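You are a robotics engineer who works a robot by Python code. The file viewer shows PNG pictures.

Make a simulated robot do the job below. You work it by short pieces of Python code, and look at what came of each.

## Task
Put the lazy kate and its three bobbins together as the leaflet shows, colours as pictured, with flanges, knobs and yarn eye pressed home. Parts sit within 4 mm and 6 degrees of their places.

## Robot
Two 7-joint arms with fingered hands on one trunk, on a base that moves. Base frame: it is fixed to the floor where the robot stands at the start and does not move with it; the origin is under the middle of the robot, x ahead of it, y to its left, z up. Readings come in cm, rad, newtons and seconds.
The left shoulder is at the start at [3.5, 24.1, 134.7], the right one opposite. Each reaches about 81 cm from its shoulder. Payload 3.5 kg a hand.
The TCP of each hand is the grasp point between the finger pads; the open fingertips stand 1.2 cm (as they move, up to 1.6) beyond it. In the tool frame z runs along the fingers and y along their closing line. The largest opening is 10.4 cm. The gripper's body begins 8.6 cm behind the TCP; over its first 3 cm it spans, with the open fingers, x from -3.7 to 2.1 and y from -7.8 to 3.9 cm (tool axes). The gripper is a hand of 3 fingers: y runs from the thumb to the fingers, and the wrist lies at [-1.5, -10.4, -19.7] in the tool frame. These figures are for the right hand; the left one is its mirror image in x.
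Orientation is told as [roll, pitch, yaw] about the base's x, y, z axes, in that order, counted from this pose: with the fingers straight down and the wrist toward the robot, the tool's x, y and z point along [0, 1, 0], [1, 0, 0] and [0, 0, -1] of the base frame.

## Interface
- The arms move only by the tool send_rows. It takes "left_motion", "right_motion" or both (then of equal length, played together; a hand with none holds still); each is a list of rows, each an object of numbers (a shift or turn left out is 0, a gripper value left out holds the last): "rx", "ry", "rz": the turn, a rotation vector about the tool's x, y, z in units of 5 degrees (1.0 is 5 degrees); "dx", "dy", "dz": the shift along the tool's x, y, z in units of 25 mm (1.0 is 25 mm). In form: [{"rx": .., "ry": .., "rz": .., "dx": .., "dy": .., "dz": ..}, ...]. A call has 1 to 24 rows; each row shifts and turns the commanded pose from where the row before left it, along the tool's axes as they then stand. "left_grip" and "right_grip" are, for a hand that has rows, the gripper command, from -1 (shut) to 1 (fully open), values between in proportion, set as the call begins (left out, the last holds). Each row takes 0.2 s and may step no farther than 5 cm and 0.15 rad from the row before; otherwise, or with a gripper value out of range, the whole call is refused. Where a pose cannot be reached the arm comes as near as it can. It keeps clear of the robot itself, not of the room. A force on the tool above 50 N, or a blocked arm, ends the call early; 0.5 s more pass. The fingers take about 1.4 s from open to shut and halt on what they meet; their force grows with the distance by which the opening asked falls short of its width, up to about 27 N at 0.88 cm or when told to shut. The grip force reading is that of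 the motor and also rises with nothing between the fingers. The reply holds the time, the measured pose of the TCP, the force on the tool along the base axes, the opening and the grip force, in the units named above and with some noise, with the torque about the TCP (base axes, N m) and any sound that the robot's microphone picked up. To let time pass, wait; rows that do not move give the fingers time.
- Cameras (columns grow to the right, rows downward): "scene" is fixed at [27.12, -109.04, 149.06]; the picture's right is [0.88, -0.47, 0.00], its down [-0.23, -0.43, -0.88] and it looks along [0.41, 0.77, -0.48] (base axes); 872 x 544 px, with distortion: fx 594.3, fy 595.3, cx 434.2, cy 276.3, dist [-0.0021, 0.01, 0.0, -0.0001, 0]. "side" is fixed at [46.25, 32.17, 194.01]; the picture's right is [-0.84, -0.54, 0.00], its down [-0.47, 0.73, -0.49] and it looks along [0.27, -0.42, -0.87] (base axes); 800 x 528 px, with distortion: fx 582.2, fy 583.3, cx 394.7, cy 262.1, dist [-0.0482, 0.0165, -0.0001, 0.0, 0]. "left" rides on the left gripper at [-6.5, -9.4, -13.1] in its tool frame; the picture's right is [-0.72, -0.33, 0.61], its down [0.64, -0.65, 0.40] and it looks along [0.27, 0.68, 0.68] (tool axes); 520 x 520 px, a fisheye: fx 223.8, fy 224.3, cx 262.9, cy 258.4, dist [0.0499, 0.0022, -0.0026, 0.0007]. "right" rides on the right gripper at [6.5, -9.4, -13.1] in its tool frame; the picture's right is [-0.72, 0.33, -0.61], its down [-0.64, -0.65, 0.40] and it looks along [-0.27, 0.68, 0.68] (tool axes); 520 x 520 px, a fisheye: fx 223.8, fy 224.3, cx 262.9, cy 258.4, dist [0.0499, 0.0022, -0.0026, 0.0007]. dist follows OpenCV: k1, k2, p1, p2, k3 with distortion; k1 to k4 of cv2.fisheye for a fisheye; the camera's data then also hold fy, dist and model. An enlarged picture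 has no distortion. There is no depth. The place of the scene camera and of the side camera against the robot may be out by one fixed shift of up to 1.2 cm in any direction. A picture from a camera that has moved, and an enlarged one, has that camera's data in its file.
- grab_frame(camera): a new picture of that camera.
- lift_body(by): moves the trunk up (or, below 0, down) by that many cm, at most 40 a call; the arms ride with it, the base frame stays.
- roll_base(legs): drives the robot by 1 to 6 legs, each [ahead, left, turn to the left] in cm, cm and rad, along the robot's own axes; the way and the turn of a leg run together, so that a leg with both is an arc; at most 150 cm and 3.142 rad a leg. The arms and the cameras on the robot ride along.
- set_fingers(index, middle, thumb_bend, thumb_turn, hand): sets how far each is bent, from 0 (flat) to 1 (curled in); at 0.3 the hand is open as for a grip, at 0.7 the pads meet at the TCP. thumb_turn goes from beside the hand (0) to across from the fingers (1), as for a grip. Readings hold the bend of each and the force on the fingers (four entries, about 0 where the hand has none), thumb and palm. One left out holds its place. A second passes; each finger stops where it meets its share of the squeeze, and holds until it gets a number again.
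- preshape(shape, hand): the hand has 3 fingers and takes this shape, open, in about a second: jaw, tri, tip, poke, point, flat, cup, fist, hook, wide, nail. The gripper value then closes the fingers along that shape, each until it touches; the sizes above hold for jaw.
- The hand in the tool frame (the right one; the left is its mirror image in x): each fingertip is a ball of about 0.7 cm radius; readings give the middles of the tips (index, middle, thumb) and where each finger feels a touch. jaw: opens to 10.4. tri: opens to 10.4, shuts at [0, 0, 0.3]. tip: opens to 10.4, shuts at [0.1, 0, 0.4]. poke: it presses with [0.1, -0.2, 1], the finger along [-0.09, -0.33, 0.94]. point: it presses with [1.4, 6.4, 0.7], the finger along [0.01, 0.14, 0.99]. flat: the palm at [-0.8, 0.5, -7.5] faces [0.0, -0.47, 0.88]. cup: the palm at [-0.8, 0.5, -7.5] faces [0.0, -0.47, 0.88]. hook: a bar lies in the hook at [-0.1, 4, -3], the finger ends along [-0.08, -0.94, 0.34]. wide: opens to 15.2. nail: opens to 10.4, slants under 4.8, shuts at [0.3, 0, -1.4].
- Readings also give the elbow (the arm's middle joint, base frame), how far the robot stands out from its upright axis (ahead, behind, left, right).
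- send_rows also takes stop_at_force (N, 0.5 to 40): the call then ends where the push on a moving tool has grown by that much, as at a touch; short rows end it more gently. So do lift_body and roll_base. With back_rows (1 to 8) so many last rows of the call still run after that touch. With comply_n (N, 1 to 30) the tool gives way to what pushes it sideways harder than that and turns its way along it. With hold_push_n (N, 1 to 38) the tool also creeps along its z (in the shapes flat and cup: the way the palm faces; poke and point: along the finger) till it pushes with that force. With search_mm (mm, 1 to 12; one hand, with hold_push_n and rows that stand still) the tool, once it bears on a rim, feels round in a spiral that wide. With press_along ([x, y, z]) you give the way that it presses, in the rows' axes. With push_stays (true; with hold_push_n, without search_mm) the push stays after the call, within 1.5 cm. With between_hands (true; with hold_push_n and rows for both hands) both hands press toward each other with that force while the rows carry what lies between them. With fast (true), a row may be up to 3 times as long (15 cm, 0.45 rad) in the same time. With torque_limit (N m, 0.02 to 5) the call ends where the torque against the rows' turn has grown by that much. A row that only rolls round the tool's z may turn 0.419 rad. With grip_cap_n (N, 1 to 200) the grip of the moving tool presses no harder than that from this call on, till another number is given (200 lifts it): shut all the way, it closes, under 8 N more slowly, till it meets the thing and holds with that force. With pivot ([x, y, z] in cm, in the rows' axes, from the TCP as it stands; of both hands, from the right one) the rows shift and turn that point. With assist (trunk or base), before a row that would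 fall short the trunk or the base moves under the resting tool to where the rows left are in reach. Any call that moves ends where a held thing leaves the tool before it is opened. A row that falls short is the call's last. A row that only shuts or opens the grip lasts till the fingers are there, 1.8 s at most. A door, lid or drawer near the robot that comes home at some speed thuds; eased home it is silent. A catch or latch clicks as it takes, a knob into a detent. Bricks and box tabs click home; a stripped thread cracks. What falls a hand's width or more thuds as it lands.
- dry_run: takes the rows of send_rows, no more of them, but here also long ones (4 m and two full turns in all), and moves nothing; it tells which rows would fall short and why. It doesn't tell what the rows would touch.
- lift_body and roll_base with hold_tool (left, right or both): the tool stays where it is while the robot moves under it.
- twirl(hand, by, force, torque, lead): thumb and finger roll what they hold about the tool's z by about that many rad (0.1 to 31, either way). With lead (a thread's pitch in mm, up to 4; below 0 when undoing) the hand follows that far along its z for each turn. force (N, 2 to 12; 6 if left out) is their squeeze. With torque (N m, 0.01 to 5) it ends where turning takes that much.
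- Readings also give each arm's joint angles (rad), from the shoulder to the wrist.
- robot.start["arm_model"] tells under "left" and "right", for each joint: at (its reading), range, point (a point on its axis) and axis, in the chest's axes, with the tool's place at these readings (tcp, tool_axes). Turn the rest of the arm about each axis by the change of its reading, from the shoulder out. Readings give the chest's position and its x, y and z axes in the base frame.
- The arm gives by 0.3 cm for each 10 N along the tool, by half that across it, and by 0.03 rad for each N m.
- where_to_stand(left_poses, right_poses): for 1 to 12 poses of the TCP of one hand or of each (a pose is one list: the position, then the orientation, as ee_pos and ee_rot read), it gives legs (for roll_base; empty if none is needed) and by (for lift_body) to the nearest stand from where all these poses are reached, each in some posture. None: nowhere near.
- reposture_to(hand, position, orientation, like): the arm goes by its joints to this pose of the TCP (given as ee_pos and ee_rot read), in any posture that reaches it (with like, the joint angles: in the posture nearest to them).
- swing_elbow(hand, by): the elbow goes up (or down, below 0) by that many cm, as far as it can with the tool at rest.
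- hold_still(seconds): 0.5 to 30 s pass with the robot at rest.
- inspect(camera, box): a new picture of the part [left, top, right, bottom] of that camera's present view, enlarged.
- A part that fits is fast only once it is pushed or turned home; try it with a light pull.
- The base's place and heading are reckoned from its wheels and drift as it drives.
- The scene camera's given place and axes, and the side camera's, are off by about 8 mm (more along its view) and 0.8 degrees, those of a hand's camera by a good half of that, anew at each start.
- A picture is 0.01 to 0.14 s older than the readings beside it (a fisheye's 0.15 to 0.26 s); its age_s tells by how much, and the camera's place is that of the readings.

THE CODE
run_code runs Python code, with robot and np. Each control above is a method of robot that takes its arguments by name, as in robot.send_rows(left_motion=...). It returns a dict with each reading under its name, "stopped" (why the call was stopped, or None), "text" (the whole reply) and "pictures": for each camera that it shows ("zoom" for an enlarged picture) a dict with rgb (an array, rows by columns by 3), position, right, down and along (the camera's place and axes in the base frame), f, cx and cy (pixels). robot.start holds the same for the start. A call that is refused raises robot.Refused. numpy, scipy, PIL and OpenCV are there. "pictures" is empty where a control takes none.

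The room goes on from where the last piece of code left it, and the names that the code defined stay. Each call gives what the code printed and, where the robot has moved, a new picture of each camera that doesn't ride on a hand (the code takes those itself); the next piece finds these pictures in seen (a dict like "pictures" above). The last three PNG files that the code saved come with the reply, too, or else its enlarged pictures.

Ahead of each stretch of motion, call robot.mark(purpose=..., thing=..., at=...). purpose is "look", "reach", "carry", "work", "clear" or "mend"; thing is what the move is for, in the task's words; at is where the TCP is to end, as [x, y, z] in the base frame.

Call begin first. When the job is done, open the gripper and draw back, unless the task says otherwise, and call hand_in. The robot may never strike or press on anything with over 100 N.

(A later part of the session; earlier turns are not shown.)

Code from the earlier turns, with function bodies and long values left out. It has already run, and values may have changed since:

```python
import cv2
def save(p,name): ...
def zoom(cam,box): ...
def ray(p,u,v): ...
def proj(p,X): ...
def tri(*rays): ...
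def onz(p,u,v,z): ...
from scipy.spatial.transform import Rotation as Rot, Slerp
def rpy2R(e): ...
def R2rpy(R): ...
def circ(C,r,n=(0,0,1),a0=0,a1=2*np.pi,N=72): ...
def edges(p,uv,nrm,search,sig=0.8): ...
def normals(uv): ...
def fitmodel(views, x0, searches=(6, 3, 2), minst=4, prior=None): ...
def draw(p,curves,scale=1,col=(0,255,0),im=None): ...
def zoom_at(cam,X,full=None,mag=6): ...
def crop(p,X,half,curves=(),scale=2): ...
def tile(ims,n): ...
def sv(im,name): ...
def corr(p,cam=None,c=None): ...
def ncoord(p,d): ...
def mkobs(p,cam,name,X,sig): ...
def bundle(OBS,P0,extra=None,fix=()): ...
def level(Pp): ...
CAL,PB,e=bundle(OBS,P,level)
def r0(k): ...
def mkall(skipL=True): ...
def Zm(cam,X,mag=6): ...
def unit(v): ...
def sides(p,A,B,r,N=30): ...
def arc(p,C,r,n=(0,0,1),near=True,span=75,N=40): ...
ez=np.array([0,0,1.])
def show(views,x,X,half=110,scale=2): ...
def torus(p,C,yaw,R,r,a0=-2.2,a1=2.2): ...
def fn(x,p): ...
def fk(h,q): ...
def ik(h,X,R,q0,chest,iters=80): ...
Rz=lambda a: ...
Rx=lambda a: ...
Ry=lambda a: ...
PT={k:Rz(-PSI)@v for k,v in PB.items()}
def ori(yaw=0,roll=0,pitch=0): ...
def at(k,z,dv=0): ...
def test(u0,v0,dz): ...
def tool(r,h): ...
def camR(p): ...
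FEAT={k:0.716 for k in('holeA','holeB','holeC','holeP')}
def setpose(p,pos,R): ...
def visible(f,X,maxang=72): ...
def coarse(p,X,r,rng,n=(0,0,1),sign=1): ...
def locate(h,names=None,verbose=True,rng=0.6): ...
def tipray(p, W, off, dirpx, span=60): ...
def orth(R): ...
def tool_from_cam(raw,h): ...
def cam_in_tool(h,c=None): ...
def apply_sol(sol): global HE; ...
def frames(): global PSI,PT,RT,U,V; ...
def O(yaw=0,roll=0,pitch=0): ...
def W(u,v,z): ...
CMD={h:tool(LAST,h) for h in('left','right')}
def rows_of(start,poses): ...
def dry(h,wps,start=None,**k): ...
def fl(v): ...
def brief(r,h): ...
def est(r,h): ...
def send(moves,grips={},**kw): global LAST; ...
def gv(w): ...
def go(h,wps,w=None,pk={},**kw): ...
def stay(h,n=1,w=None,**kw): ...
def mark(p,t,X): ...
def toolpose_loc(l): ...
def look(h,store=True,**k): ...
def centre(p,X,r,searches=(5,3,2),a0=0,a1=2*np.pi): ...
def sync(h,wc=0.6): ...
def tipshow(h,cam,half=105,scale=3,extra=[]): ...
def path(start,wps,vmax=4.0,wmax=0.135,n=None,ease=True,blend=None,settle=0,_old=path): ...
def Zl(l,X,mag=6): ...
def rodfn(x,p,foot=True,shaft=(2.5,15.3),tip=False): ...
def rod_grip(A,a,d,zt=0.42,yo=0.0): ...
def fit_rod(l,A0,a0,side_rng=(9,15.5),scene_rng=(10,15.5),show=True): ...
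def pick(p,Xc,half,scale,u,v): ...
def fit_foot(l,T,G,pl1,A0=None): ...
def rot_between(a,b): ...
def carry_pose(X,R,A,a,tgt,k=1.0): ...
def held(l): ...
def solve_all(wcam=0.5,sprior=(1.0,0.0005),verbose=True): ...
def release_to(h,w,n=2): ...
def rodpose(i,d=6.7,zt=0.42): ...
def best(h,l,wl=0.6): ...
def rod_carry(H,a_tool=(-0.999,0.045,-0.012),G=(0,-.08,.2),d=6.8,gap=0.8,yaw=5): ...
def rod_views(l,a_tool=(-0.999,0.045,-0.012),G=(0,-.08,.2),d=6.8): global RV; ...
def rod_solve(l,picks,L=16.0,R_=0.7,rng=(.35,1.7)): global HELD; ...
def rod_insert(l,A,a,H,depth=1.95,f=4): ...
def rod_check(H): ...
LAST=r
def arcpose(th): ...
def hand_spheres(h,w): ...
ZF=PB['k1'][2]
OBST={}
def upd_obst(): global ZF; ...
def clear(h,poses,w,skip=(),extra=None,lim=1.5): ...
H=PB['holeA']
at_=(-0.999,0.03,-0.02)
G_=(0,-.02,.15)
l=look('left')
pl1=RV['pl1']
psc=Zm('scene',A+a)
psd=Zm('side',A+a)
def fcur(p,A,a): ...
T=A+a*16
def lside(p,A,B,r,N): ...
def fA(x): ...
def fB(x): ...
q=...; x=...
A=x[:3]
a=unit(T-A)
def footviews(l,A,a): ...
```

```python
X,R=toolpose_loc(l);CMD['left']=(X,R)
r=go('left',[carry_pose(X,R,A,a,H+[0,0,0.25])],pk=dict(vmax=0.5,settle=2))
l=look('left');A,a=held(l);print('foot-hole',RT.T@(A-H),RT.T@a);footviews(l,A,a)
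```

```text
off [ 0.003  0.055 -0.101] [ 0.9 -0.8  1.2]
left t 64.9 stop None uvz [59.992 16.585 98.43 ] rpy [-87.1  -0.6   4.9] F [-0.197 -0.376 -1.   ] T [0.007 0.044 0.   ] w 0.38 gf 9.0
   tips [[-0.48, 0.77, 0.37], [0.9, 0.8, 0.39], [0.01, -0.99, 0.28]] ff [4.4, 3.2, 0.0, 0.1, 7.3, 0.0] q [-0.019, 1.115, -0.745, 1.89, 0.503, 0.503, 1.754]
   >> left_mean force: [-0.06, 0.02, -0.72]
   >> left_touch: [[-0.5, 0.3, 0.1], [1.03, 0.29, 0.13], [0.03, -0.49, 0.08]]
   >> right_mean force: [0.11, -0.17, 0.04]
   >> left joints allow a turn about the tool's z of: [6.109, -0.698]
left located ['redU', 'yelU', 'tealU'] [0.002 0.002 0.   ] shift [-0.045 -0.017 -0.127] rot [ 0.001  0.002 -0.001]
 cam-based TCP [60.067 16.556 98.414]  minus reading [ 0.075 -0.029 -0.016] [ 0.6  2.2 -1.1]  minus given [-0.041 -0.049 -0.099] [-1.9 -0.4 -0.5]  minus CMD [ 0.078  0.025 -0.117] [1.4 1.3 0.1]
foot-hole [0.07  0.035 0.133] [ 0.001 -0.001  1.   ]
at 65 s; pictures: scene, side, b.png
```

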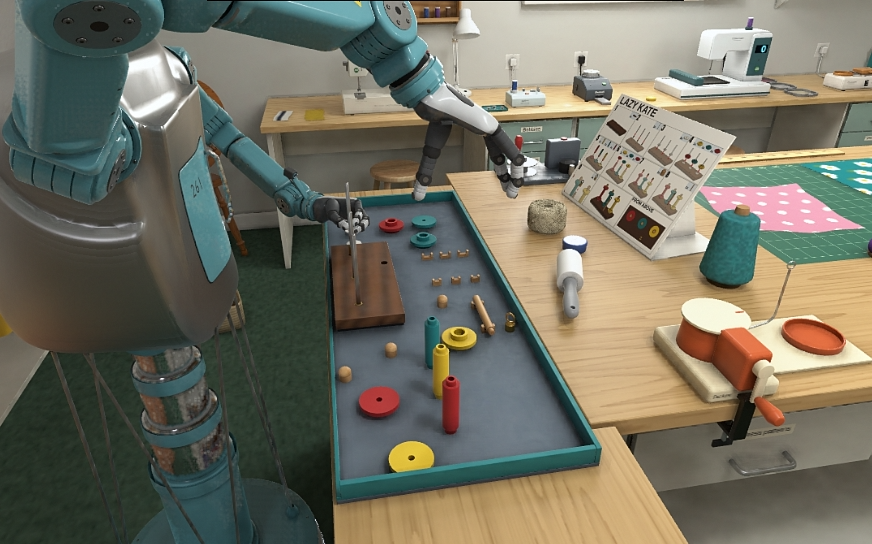

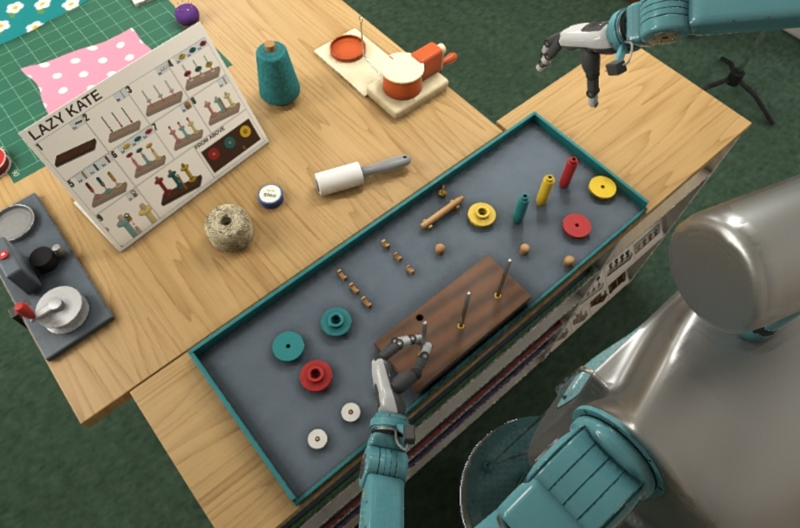

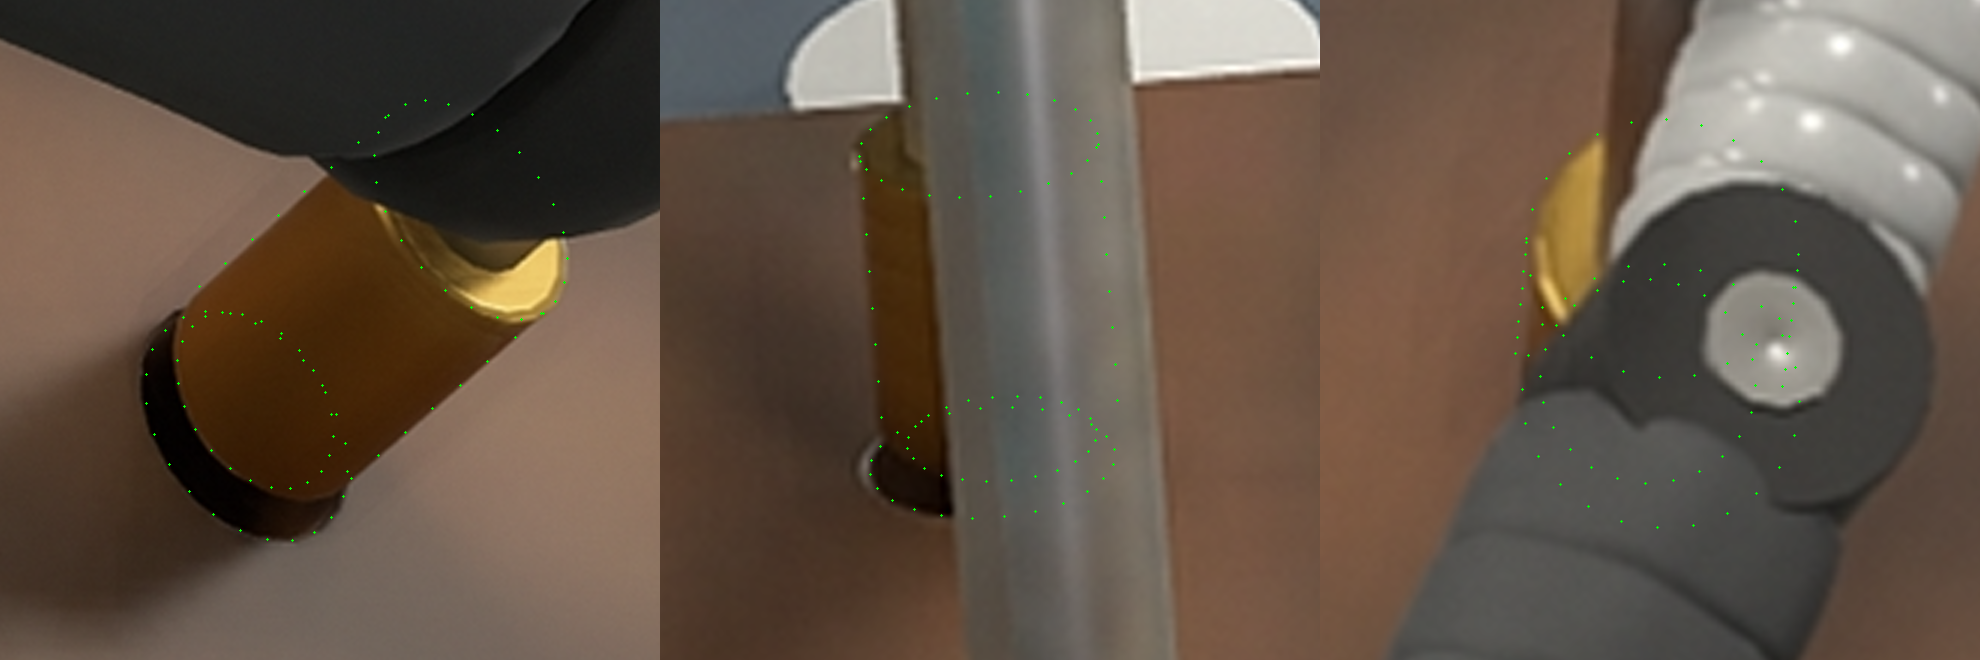

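```python
X,R=toolpose_loc(l);CMD['left']=(X,R)
X1=X-U*0.06-V*0.02
ps=[(X1+[0,0,-z],R) for z in(0.03,0.15,0.3,0.45,0.65,0.95,1.3,1.7,2.05)]
r=send({'left':ps},stop_at_force=2.5);rod_check(H)
```

```text
off [0.139 0.024 0.096] [-0.6 -2.2  1.1]
left t 67.1 stop None uvz [60.147 16.56  96.46 ] rpy [-87.1  -0.6   4.9] F [-0.233 -0.596  0.1  ] T [-0.026 -0.018  0.01 ] w 0.5 gf 9.1
   tips [[-0.52, 0.79, 0.41], [1.09, 0.86, 0.44], [-0.02, -0.93, 0.15]] ff [4.1, 3.9, 0.1, 0.0, 7.7, 0.1] q [0.005, 1.072, -0.787, 1.815, 0.466, 0.543, 1.765]
   >> left_touch: [[-0.61, 0.37, 0.06], [1.03, 0.31, 0.2], [-0.02, -0.41, 0.11]]
   >> left joints allow a turn about the tool's z of: [6.109, -0.698]
at 67 s; pictures: scene, side, a.png
```

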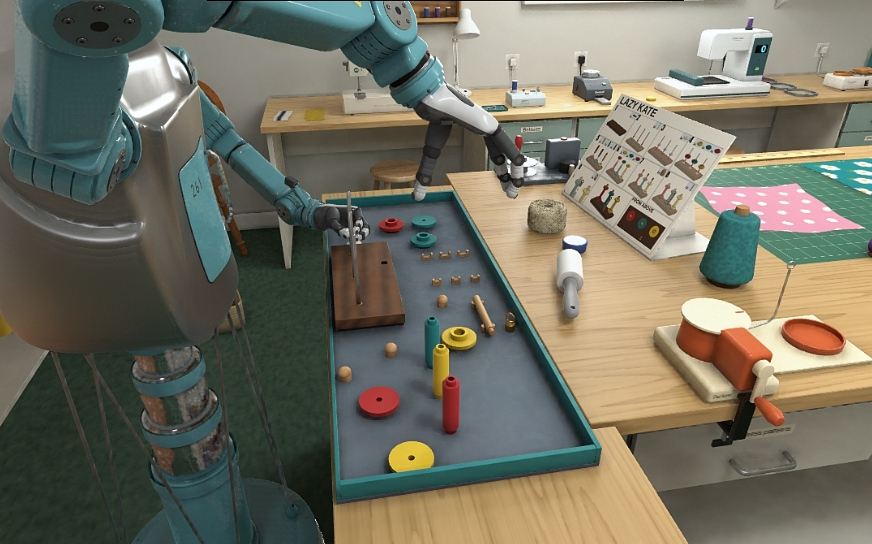

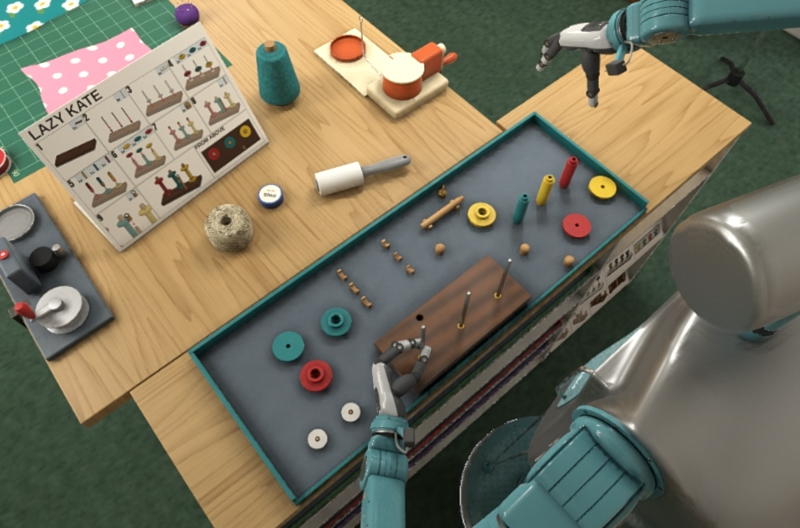

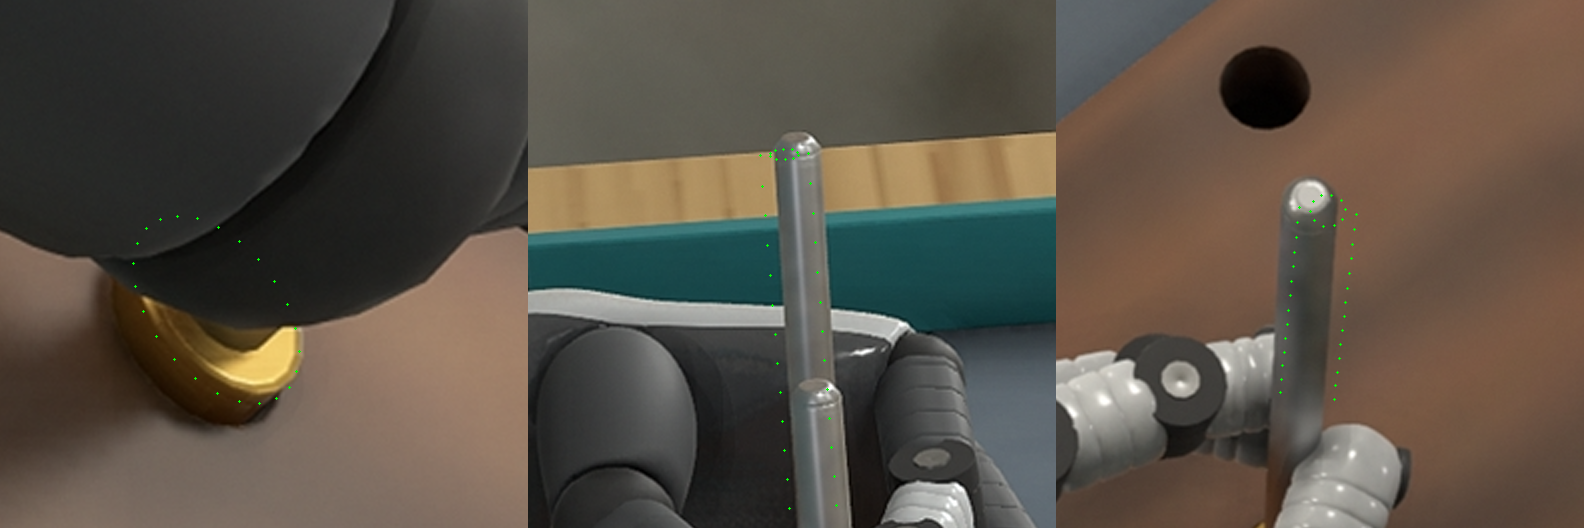

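```python
FEAT.pop('holeA');OBST['rodA']=('holeA',.4,0,14)
def fuse(h,wc=0.35,l=None):
    Xc,Rc=CMD[h];X1,R1_=sync(h,0.5)
    X=X1*(1-wc)+Xc*wc;R=Rot.from_rotvec(wc*Rot.from_matrix(Rc@R1_.T).as_rotvec()).as_matrix()@R1_
    if l is not None:
        X2,R2=toolpose_loc(l);wl=0.5 if len(l['ob'])<3 else 0.8
        X=X+(X2-X)*wl;R=Rot.from_rotvec(wl*Rot.from_matrix(R2@R.T).as_rotvec()).as_matrix()@R
    CMD[h]=(X,R);return X,R
def SX(h): return -1 if h=='right' else 1
def disc_grip(h,C,R,zt=0.38,yo=0.08): return C-R@np.array([0.25*SX(h),yo,zt])
fuse('left');X0,R0_=CMD['left']
mark('clear','spindle rod',X0+V*3.5)
r=stay('left',1,w=1.8)
g=disc_grip('left',PB['w3']-ez*0.2,O());print(RT.T@g,ZF,PT['w3'],PT['k1'])
wps=[(X0+V*4+[0,0,0.5],R0_),(g+W(0,1.5,7.5),O(0,-15)),(g+[0,0,4.5],O()),(g+[0,0,2.0],O())]
ps=path(CMD['left'],wps,vmax=3.5,settle=2);clear('left',ps,4.6)
mark('reach','washer',g)
r=send({'left':ps},{'left':gv(4.6)})
l=look('left')
sv(tile([tipshow('left','scene',130,2.4),tipshow('left','left',250,1.25)],2),'a.png')
```

```text
off [ 0.096 -0.003  0.026] [ 0.5 -1.3  0.9]
left t 68.4 stop None uvz [60.134 16.567 96.45 ] rpy [-87.1  -0.6   4.9] F [-0.178  0.573  0.6  ] T [-0.041  0.029  0.03 ] w 1.81 gf 0.1
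   tips [[-0.67, 1.63, 0.38], [1.11, 1.61, 0.43], [0.04, -1.55, 0.33]] ff [0.0, 0.0, 0.0, 0.0, 0.0, 0.0] q [0.005, 1.073, -0.787, 1.817, 0.466, 0.541, 1.765]
   >> left_mean force: [0.16, -0.01, -0.34]
   >> right_mean force: [-0.1, 0.14, -0.08]
   >> left joints allow a turn about the tool's z of: [6.109, -0.698]
[60.572 25.046 90.193] 88.77474594517098 [60.652 25.296 90.013] [75.778 -2.608 88.775]
clearance left {}
   off [-0.103 -0.142 -0.073] [1. 3. 3.]
left t 72.1 stop None uvz [60.469 24.904 92.12 ] rpy [0.1 0.2 0.2] F [ 0.692 -0.203  0.5  ] T [ 0.009 -0.029  0.02 ] w 4.58 gf 0.0
   tips [[-0.55, 3.06, 0.39], [1.09, 2.95, 0.4], [0.05, -3.12, 0.23]] ff [0.1, 0.0, 0.1, 0.0, 0.0, 0.1] q [0.209, 1.079, -0.679, 2.351, 0.318, -1.248, 1.075]
   >> left_mean force: [-0.22, -0.24, 0.2]
   >> right_mean force: [-0.25, 0.18, -0.12]
   >> left joints allow a turn about the tool's z of: [4.189, -0.873]
left located ['holeP', 'w1', 'w3'] [0.001 0.001 0.001] shift [0.027 0.037 0.13 ] rot [ 0.001  0.    -0.   ]
 cam-based TCP [60.533 25.077 92.192]  minus reading [0.063 0.173 0.072] [-1.2  1.  -1.9]  minus given [0.026 0.03  0.131] [-0.8 -0.6 -0.4]  minus CMD [-0.04   0.031 -0.002] [-0.2  4.   1.1]
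at 72 s; pictures: scene, side, a.png
```

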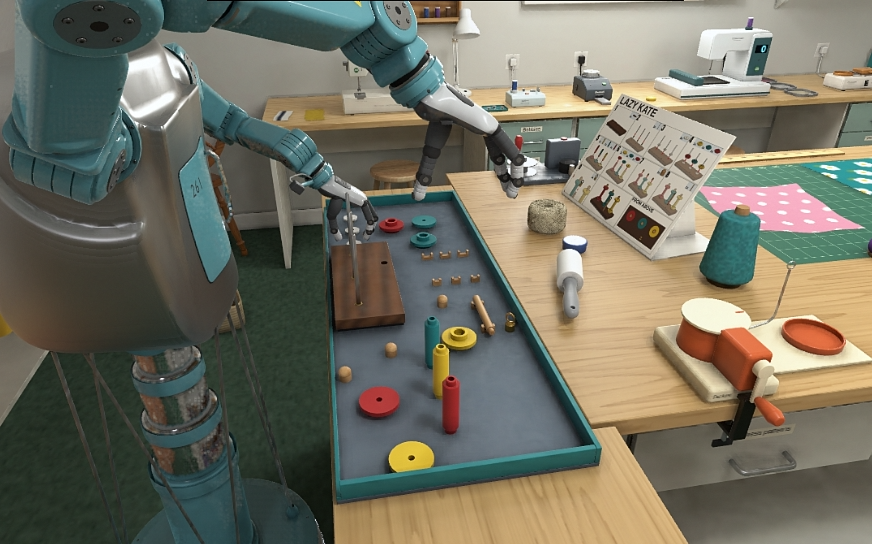

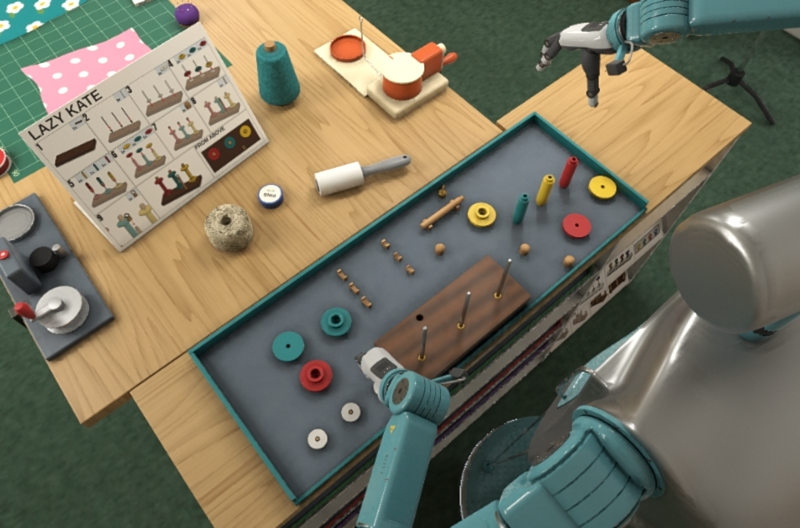

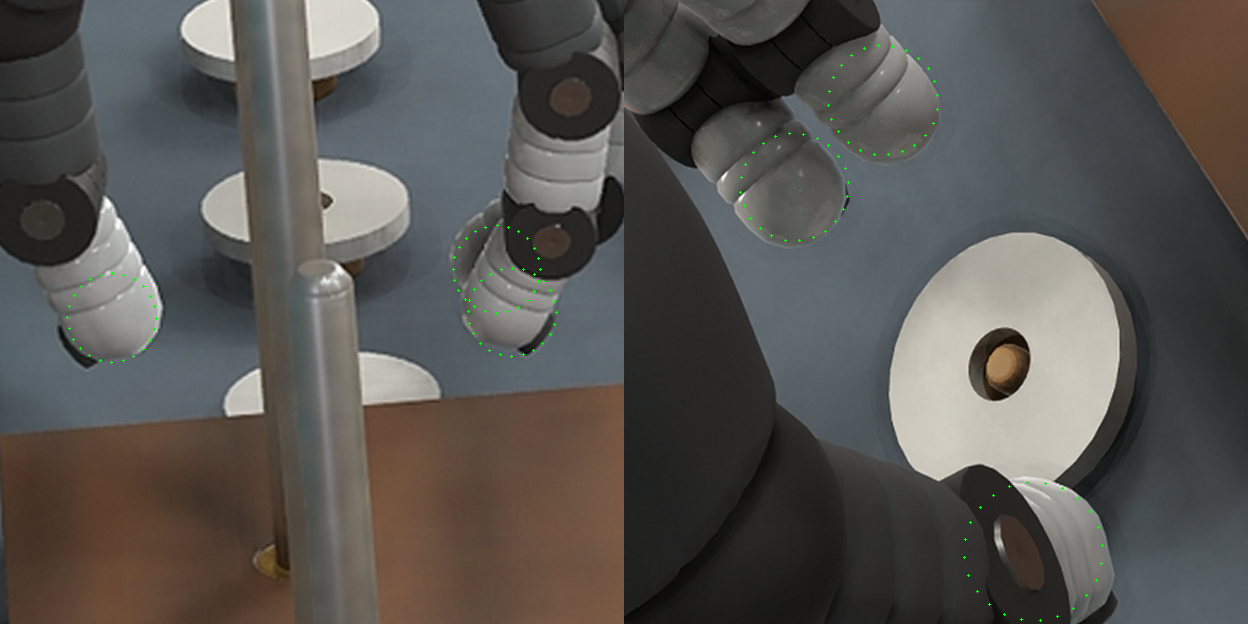

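```python
TIP={}
def fit_tip(k,cams=('side','scene'),extra=[],T0=None,show=None):
    Hh=PB[k];T0=TIP.get(k,Hh+ez*14) if T0 is None else T0
    ps=[Zm(c,T0) for c in cams]+extra
    def fn(x,p):
        T=np.array([x[0],x[1],x[2]]);a=unit(T-Hh)
        c=sides(p,T-a*1.6,T-a*.4,x[3],14)
        el=np.arcsin(unit(p['position']-T)[2])
        c.append(arc(p,T,0.25,a,near=False,span=45,N=10) if 0.05<el<0.9 else arc(p,T-a*.1,0.33,a,near=False,span=45,N=10))
        return c
    vs=[(p,lambda x,p=p:fn(x,p)) for p in ps]
    x,q=fitmodel(vs,np.r_[T0,0.395],searches=(4,2.5,1.5),minst=2,prior=lambda x:[(x[3]-.395)*100,(x[2]-Hh[2]-14)*20])
    TIP[k]=x[:3];print(k,'tip',RT.T@(x[:3]-Hh),x[3],q)
    if show is not None:
        for p,f in vs: show.append(crop(p,x[:3]-ez*.5,40,[c[::2] for c in f(x)]+[circ(x[:3],.25,N=12)],4))
ims=[]
for k in('holeA','holeB','holeC'): fit_tip(k,show=ims)
sv(tile(ims,6),'b.png')
fuse('left',l=l)
r=go('left',[(g,O())],pk=dict(vmax=1.5))
r=stay('left',1,w=0,grip_cap_n=7)
sv(tile([tipshow('left','scene',130,2.4),tipshow('left','left',250,1.25)],2),'a.png')
```

```text
holeA tip [-0.063 -0.005 13.98 ] 0.3933078681315693 (0.1, 76, 1.0)
holeB tip [-0.039  0.037 14.   ] 0.3948806164109601 (0.12, 73, 1.0)
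holeC tip [ 0.003  0.065 13.985] 0.39863014420068194 (0.11, 71, 1.0)
   off [ 0.094 -0.238 -0.113] [ 4. -3.  1.]
left t 73.3 stop None uvz [60.667 24.808 90.08 ] rpy [ 0.2 -0.2  0.1] F [ 0.883 -0.144  0.4  ] T [0.019 0.006 0.   ] w 4.58 gf 0.1
   tips [[-0.55, 3.06, 0.39], [1.09, 2.95, 0.4], [0.05, -3.12, 0.23]] ff [0.0, 0.0, 0.0, 0.0, 0.0, 0.0] q [0.182, 1.045, -0.702, 2.3, 0.255, -1.208, 1.073]
   >> left joints allow a turn about the tool's z of: [4.189, -1.396]
   off [ 0.111 -0.222 -0.073] [ 4. -3.  1.]
left t 74.6 stop None uvz [60.683 24.824 90.12 ] rpy [ 0.2 -0.2  0.1] F [ 1.426  0.13  -0.7  ] T [0.029 0.041 0.02 ] w 2.52 gf 4.8
   tips [[-0.63, 1.83, 0.47], [1.11, 1.89, 0.46], [-0.01, -2.32, 0.34]] ff [2.0, 1.4, 0.0, 0.0, 2.7, 0.0] q [0.183, 1.047, -0.702, 2.302, 0.257, -1.206, 1.073]
   >> left_mean force: [0.1, -0.16, -0.06]
   >> left_touch: [[-0.32, 1.33, 0.36], [0.95, 1.42, 0.4], [0.17, -1.71, 0.32]]
   >> right_mean force: [-0.03, 0.13, 0.01]
   >> left joints allow a turn about the tool's z of: [4.189, -1.396]
at 75 s; pictures: scene, side, b.png, a.png
```

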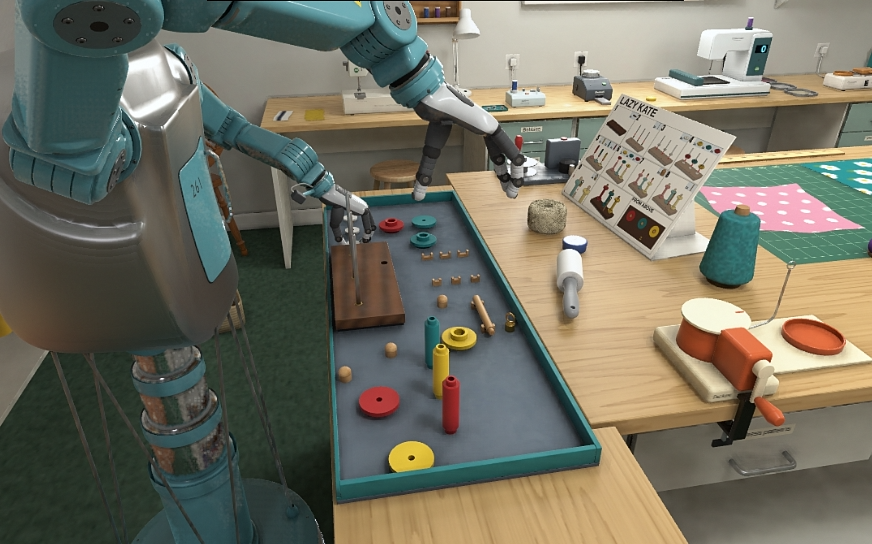

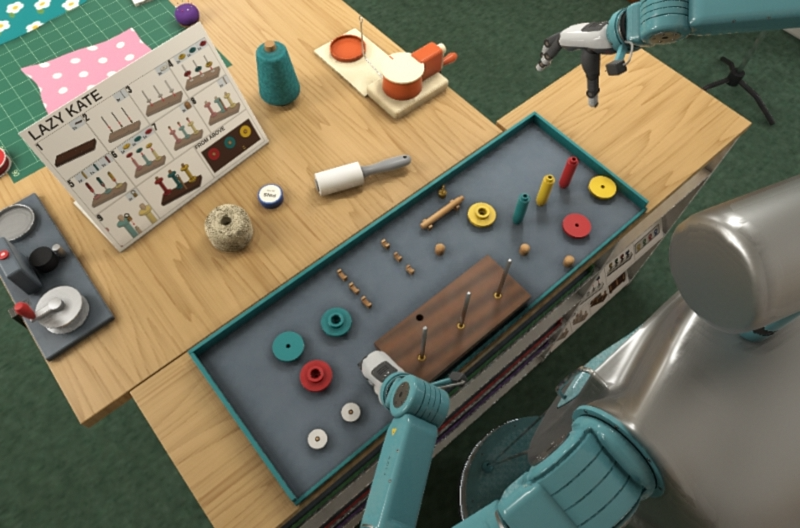

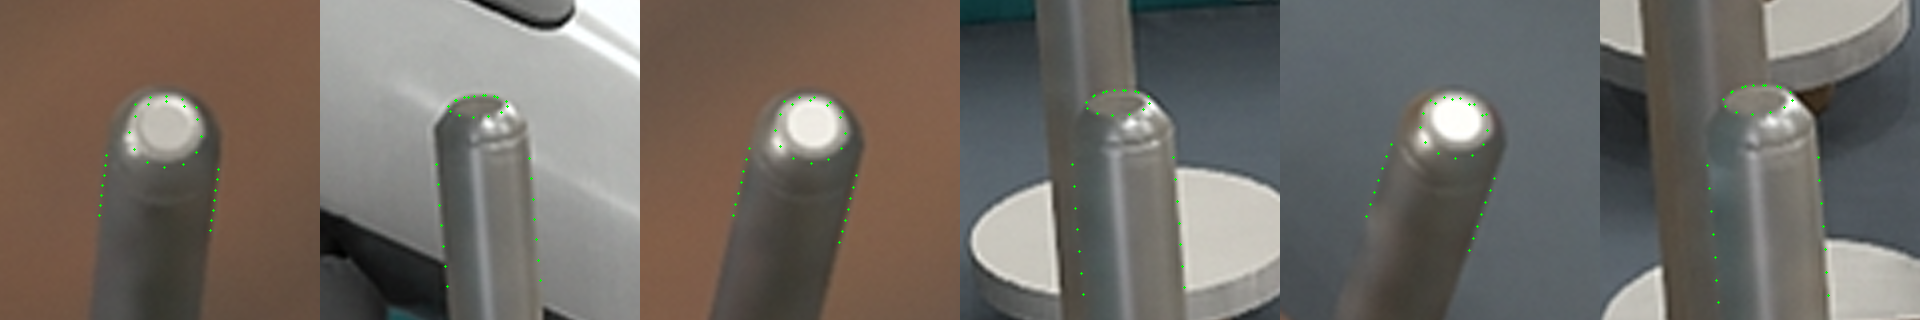

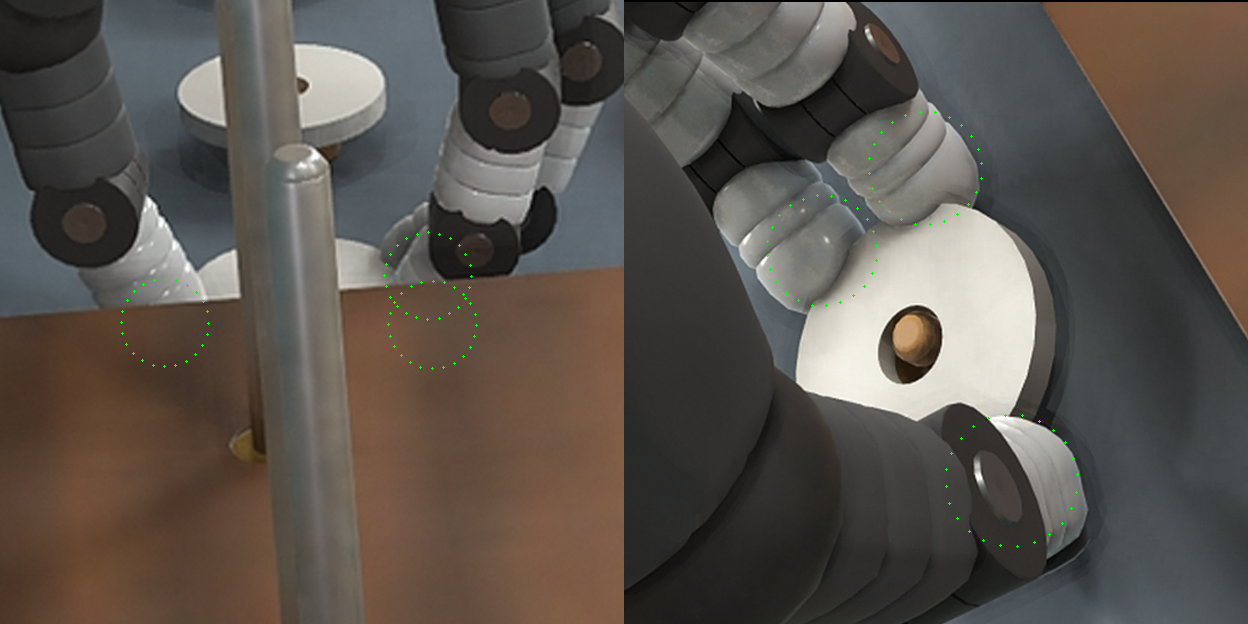

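```python
def carry_top(h,tgt,Rt,zc,lift=1.5,vmax=3.5,w=3,extra=None,settle=2,via=[],skip=()):
    X0,R0_=CMD[h]
    p1=[(X0+[0,0,z],R0_) for z in(0.25,0.75,lift)]
    wps=[(np.r_[X0[:2],max(zc,X0[2]+lift+2)],None)]+via+[(np.r_[tgt[:2],max(zc,tgt[2]+1.2)],Rt),(tgt,Rt)]
    d=tgt[:2]-X0[:2]
    p2=path(p1[-1],wps,vmax=vmax,settle=settle,blend=0.4)
    ps=p1+p2;clear(h,ps,w,extra=extra,skip=skip);return ps
def disc_spheres(C,Rr,t): return np.array([np.r_[C+[(Rr-t)*np.cos(a),(Rr-t)*np.sin(a),0],t] for a in np.linspace(0,6.28,16)]+[np.r_[C,t]])
FEAT.pop('w3');OBST.pop('w3')
fuse('left')
Ct=np.array([0.3,-0.1,0.36]);T=TIP['holeC']
tgt=T+[0,0,0.2+0.5]-O()@Ct
ps=carry_top('left',tgt,O(),109.0,w=3.4,extra=disc_spheres(Ct,1.7,.2))
for X,R in ps: print((RT.T@X).round(1),end=' ')
```

```text
clearance left {'rodC': (0.48, 18, [0.3, -0.1, 0.4]), 'board': (1.49, 0, [-1.1, 3.7, -1.9]), 'floor': (0.38, 0, [1.1, 2.5, 0.4])}
[60.6 24.9 90.4] [60.6 24.9 90.9] [60.6 24.9 91.7] [60.6 24.9 92.9] [60.6 24.9 95.3] [60.6 24.9 98.7] [ 60.6  24.9 102.1] [ 60.6  24.5 105.1] [ 60.6  23.2 107.2] [ 60.5  21.1 108.5] [ 60.5  18.1 109. ] [ 60.4  14.7 109. ] [ 60.3  11.3 109. ] [ 60.2   7.9 109. ] [ 60.1   4.4 109. ] [ 60.1   1.  109. ] [ 60.   -2.4 109. ] [ 60.   -3.7 107.9] [ 60.   -3.7 106.7] [ 60.   -3.7 106.7] [ 60.   -3.7 106.7]
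at 75 s; pictures: none, as the robot has not moved
```

```python
_geo=path.__defaults__[-1]
def flow(start,wps,vmax=4.0,wmax=0.13,amax=1.1,blend=0.45,settle=0,slow0=0,slow1=0,vslow=0.8):
    D=_geo(start,wps,vmax=vmax,wmax=wmax,n=400,ease=False,blend=blend);D=[start]+D
    Pp=np.array([d[0] for d in D]);Rr=Rot.from_matrix(np.array([d[1] for d in D]))
    k=vmax/wmax
    st=np.c_[np.diff(Pp,axis=0),(Rr[1:]*Rr[:-1].inv()).as_rotvec()*k]
    ds=np.maximum(np.maximum(np.linalg.norm(st[:,:3],axis=1),np.linalg.norm(st[:,3:],axis=1)),1e-6);S=np.r_[0,np.cumsum(ds)]
    tg=st/ds[:,None];cur=np.r_[0,np.linalg.norm(np.diff(tg,axis=0),axis=1)/ds[1:],0]
    cur=np.convolve(cur,np.ones(7)/7,'same')
    v=np.minimum(vmax,np.maximum(np.sqrt(amax*1.3/np.maximum(cur,1e-6)),0.8))
    v[S<slow0]=np.minimum(v[S<slow0],vslow);v[S>S[-1]-slow1]=np.minimum(v[S>S[-1]-slow1],vslow)
    v[0]=v[-1]=0.05
    for i in range(1,len(v)): v[i]=min(v[i],np.sqrt(v[i-1]**2+2*amax*ds[i-1]))
    for i in range(len(v)-2,-1,-1): v[i]=min(v[i],np.sqrt(v[i+1]**2+2*amax*0.8*ds[i]))
    t=np.r_[0,np.cumsum(ds/((v[1:]+v[:-1])/2))];n=max(2,int(np.ceil(t[-1])));tt=np.linspace(0,t[-1],n+1)[1:]
    sl=Slerp(t,Rr);tt[-1]=t[-1]
    ps=[(np.array([np.interp(x,t,Pp[:,j]) for j in range(3)]),sl(x).as_matrix()) for x in tt]
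    return ps+[ps[-1]]*settle
def carry_top(h,tgt,Rt,zc,lift=1.2,vmax=4,w=3,extra=None,settle=2,via=[],skip=(),zlift=None):
    X0,R0_=CMD[h]
    wps=[(np.r_[X0[:2],zlift or max(zc,X0[2]+lift+2)],None)]+via+[(np.r_[tgt[:2],max(zc,tgt[2]+1.5)],Rt),(tgt,Rt)]
    ps=flow(CMD[h],wps,vmax=vmax,settle=settle,slow0=lift);clear(h,ps,w,extra=extra,skip=skip);return ps
def pp(ps): print(' '.join(str((RT.T@X).round(1)) for X,R in ps))
ps=carry_top('left',tgt,O(),109.0,w=3.4,extra=disc_spheres(Ct,1.7,.2));pp(ps)
mark('carry','washer',tgt-ez*7)
r=send({'left':ps})
l=look('left')
X,R=toolpose_loc(l) if l else CMD['left'];C=X+R@Ct
pl=Zl(l,C) if l else Zm('left',C);psc=Zm('scene',C);psd=Zm('side',C)
cv=[circ(C+ez*.2,1.7,N=24),circ(C+ez*.2,.445,N=12),circ(T,.25,N=10)]
sv(tile([crop(pl,C,250,cv,1.25),crop(psc,C,104,cv,3),crop(psd,C,104,cv,3)],3),'a.png')
```

```text
clearance left {'rodC': (0.48, 17, [0.3, -0.1, 0.4]), 'floor': (0.52, 0, [1.1, 2.5, 0.4])}
[60.6 24.9 90.7] [60.6 24.9 91.5] [60.6 24.9 93.1] [60.6 24.9 95.8] [60.6 24.9 99.5] [ 60.6  24.6 103.4] [ 60.6  23.3 106.3] [ 60.5  21.  108.1] [ 60.4  17.5 109. ] [ 60.3  13.5 109. ] [ 60.3   9.5 109. ] [ 60.2   5.6 109. ] [ 60.1   2.  109. ] [ 60.   -0.8 109. ] [ 60.   -2.7 109. ] [ 60.   -3.6 108.4] [ 60.   -3.7 107.2] [ 60.   -3.7 106.7] [ 60.   -3.7 106.7] [ 60.   -3.7 106.7]
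   off [ 0.933 28.592 -5.404] [ 4. -3.  1.]
left t 76.5 stop None uvz [ 60.896  24.879 101.3  ] rpy [ 0.2 -0.2  0.1] F [-0.346  0.102 -0.1  ] T [-0.007 -0.013  0.02 ] w 2.27 gf 5.0
   tips [[-0.6, 1.68, 0.44], [1.09, 1.86, 0.4], [-0.01, -2.32, 0.34]] ff [2.6, 2.4, 0.1, 0.1, 4.6, 0.0] q [0.389, 1.122, -0.546, 2.51, 0.595, -1.484, 1.045]
   >> left_touch: [[-0.27, 1.28, 0.4], [0.91, 1.31, 0.4], [0.2, -1.7, 0.33]]
   >> left hand out of reach, approached as far as the arm can: row 6 (row 6: joint 4 at its end (1 is at the shoulder); short by 2.1 cm and 0.0 rad)
   >> left joints allow a turn about the tool's z of: [4.189, 0.0]
left located ['holeP', 'w1', 'w2'] [0.    0.002 0.003] shift [ 0.059 -0.012 -0.071] rot [0.002 0.001 0.   ]
 cam-based TCP [ 60.885  24.946 101.372]  minus reading [-0.011  0.067  0.072] [-0.8  1.7  1. ]  minus given [ 0.075 -0.026 -0.075] [-1.  -0.3 -1.8]  minus CMD [ 0.922 28.659 -5.332] [ 3.2 -1.3  2. ]
at 77 s; pictures: scene, side, a.png
```

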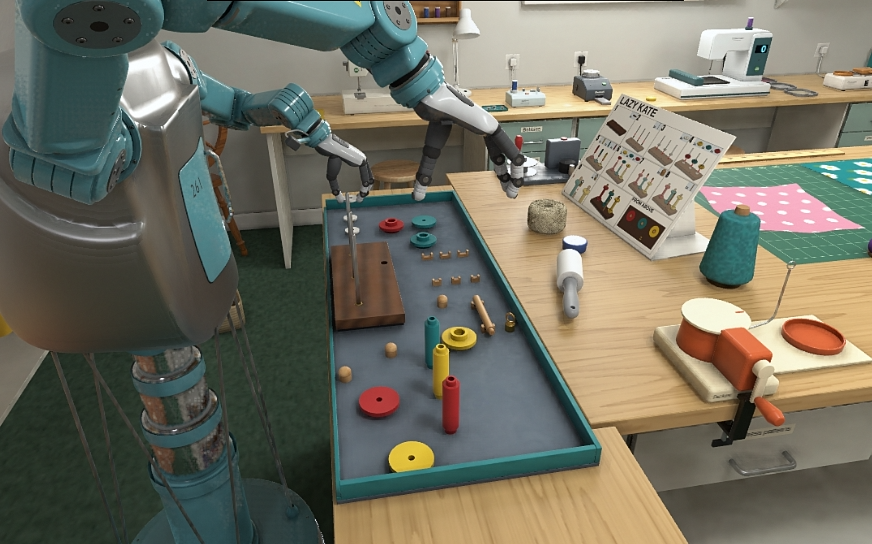

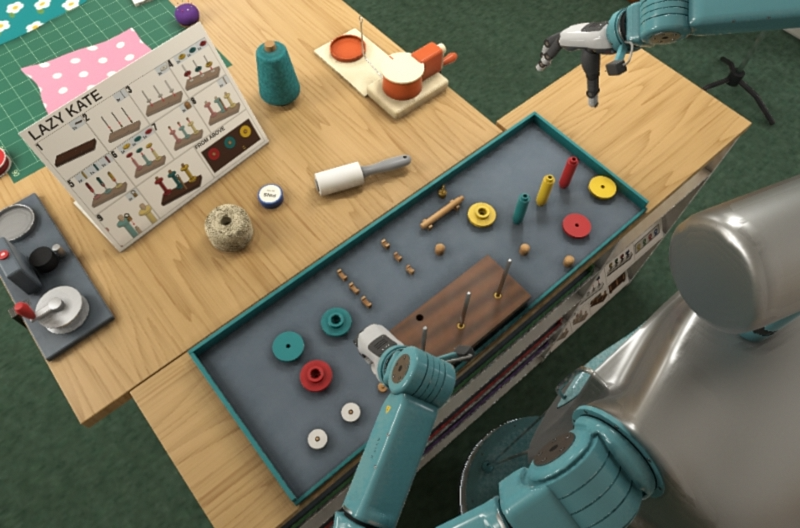

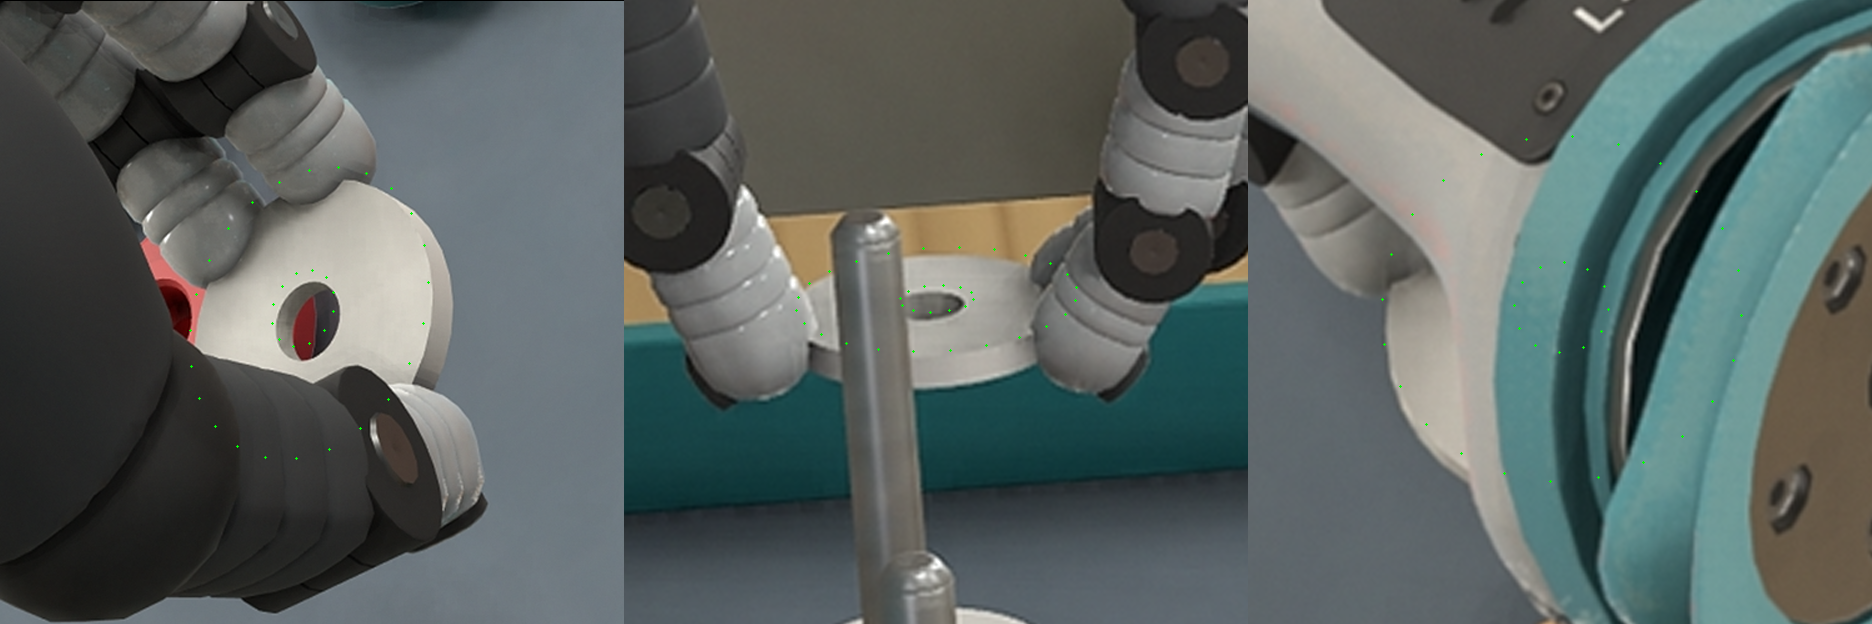

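```python
def check(moves):
    n=max(len(v) for v in moves.values());a={}
    for h,ps in moves.items():
        ps=list(ps)+[ps[-1]]*(n-len(ps))
        if n>24: ps=[ps[i] for i in np.linspace(0,n-1,24).round().astype(int)]
        a[h+'_motion']=rows_of(CMD[h],ps)
    t=robot.dry_run(**a)['text']
    ok=t.startswith('every row is in reach')
    if not ok: print('DRY:',t)
    return ok
_send=send
def send(moves,grips={},dry=True,**kw):
    if dry and max(len(v) for v in moves.values())>2 and not check(moves): raise RuntimeError('not in reach')
    r=_send(moves,grips,**kw)
    if 'out of reach' in r['text']:
        for h in moves: CMD[h]=tool(r,h)
        raise RuntimeError('fell short')
    return r
CMD['left']=tool(LAST,'left');fuse('left',0,l)
def occl(p,Pw,h,pose,w,pad=0.1):
    S=hand_spheres(h,w);Cw=pose[0]+S[:,:3]@pose[1].T;o=p['position']
    d=Pw-o;L=np.linalg.norm(d,axis=1);d=d/L[:,None]
    t=(Cw-o)@d.T;dist=np.sqrt(np.maximum(((Cw-o)**2).sum(1)[:,None]-t**2,0))
    m=(dist<S[:,3:4]+pad)&(t>4)&(t<L[None]+0.4)
    return m.any(0)
def runs(mask,mn=5):
    out=[];s=None
    for i,m in enumerate(list(mask)+[False]):
        if m and s is None: s=i
        if not m and s is not None:
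            if i-s>=mn: out.append(np.arange(s,i))
            s=None
    return out
def fit_disc(h,pose,ps,C0,n0,Rr,th,hole,w,searches=(12,6,3,2),top_only=False,show='a.png',half=None,extra=[],hub=None):
    """C0 = centre of the top face"""
    def ax(x): return x[:3],unit(n0+x[3]*U+x[4]*V)
    def curves(x,p):
        C,n=ax(x);cs=[arc(p,C,Rr,n,span=178,N=90),arc(p,C-n*th,Rr,n,span=80,N=40)]
        if hole: cs.append(arc(p,C+n*(hub[1] if hub else 0),hole,n,span=178,N=40))
        if hub: cs.append(arc(p,C+n*hub[1],hub[0],n,span=178,N=60))
        return cs
    x=np.r_[C0,0,0];vs=[]
    for p in ps:
        idx=[]
        for j,c in enumerate(curves(x,p)):
            m=~occl(p,c,h,pose,w)
            if hub and j==0:
                d=c-p['position'];tt=((C0+n0*hub[1]*.5-p['position'])@d.T)/(d*d).sum(1)
                m&=~((np.linalg.norm(p['position']+d*tt[:,None]-C0-n0*hub[1]*.5,axis=1)<hub[0]+.25)&(tt<1))
            idx+=[(j,r_) for r_ in runs(m)]
        if idx: vs.append((p,lambda x,p=p,idx=idx:(lambda cs:[cs[j][r_] for j,r_ in idx])(curves(x,p))))
    x,q=fitmodel(vs,x,searches=searches,minst=2.5,prior=lambda x:x[3:]*10)
    C,n=ax(x);X,R=pose
    print('disc top',RT.T@C,'normal',RT.T@n,q,'in tool',R.T@(C-X),R.T@n)
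    if show:
        ims=[]
        for p,f in vs:
            hp=np.linalg.norm(np.diff(proj(p,[C,C+p['right']]),axis=0))*(Rr+1.0)
            ims.append(cv2.resize(crop(p,C-ez*.4,hp,[c[::2] for c in f(x)]+extra,310/hp),(620,620)))
        sv(tile(ims,3),show)
    return C,n
X,R=toolpose_loc(l)
C,n=fit_disc('left',(X,R),[pl,psc],X+R@np.array([0.3,-0.15,0.26]),ez,1.7,0.4,0.445,3.0)
```

```text
disc top [ 60.678  25.31  101.107] normal [-0.007  0.011  1.   ] (0.24, 186, 0.83) in tool [ 0.363 -0.206  0.266] [ 0.014 -0.005 -1.   ]
at 77 s; pictures: a.png
```

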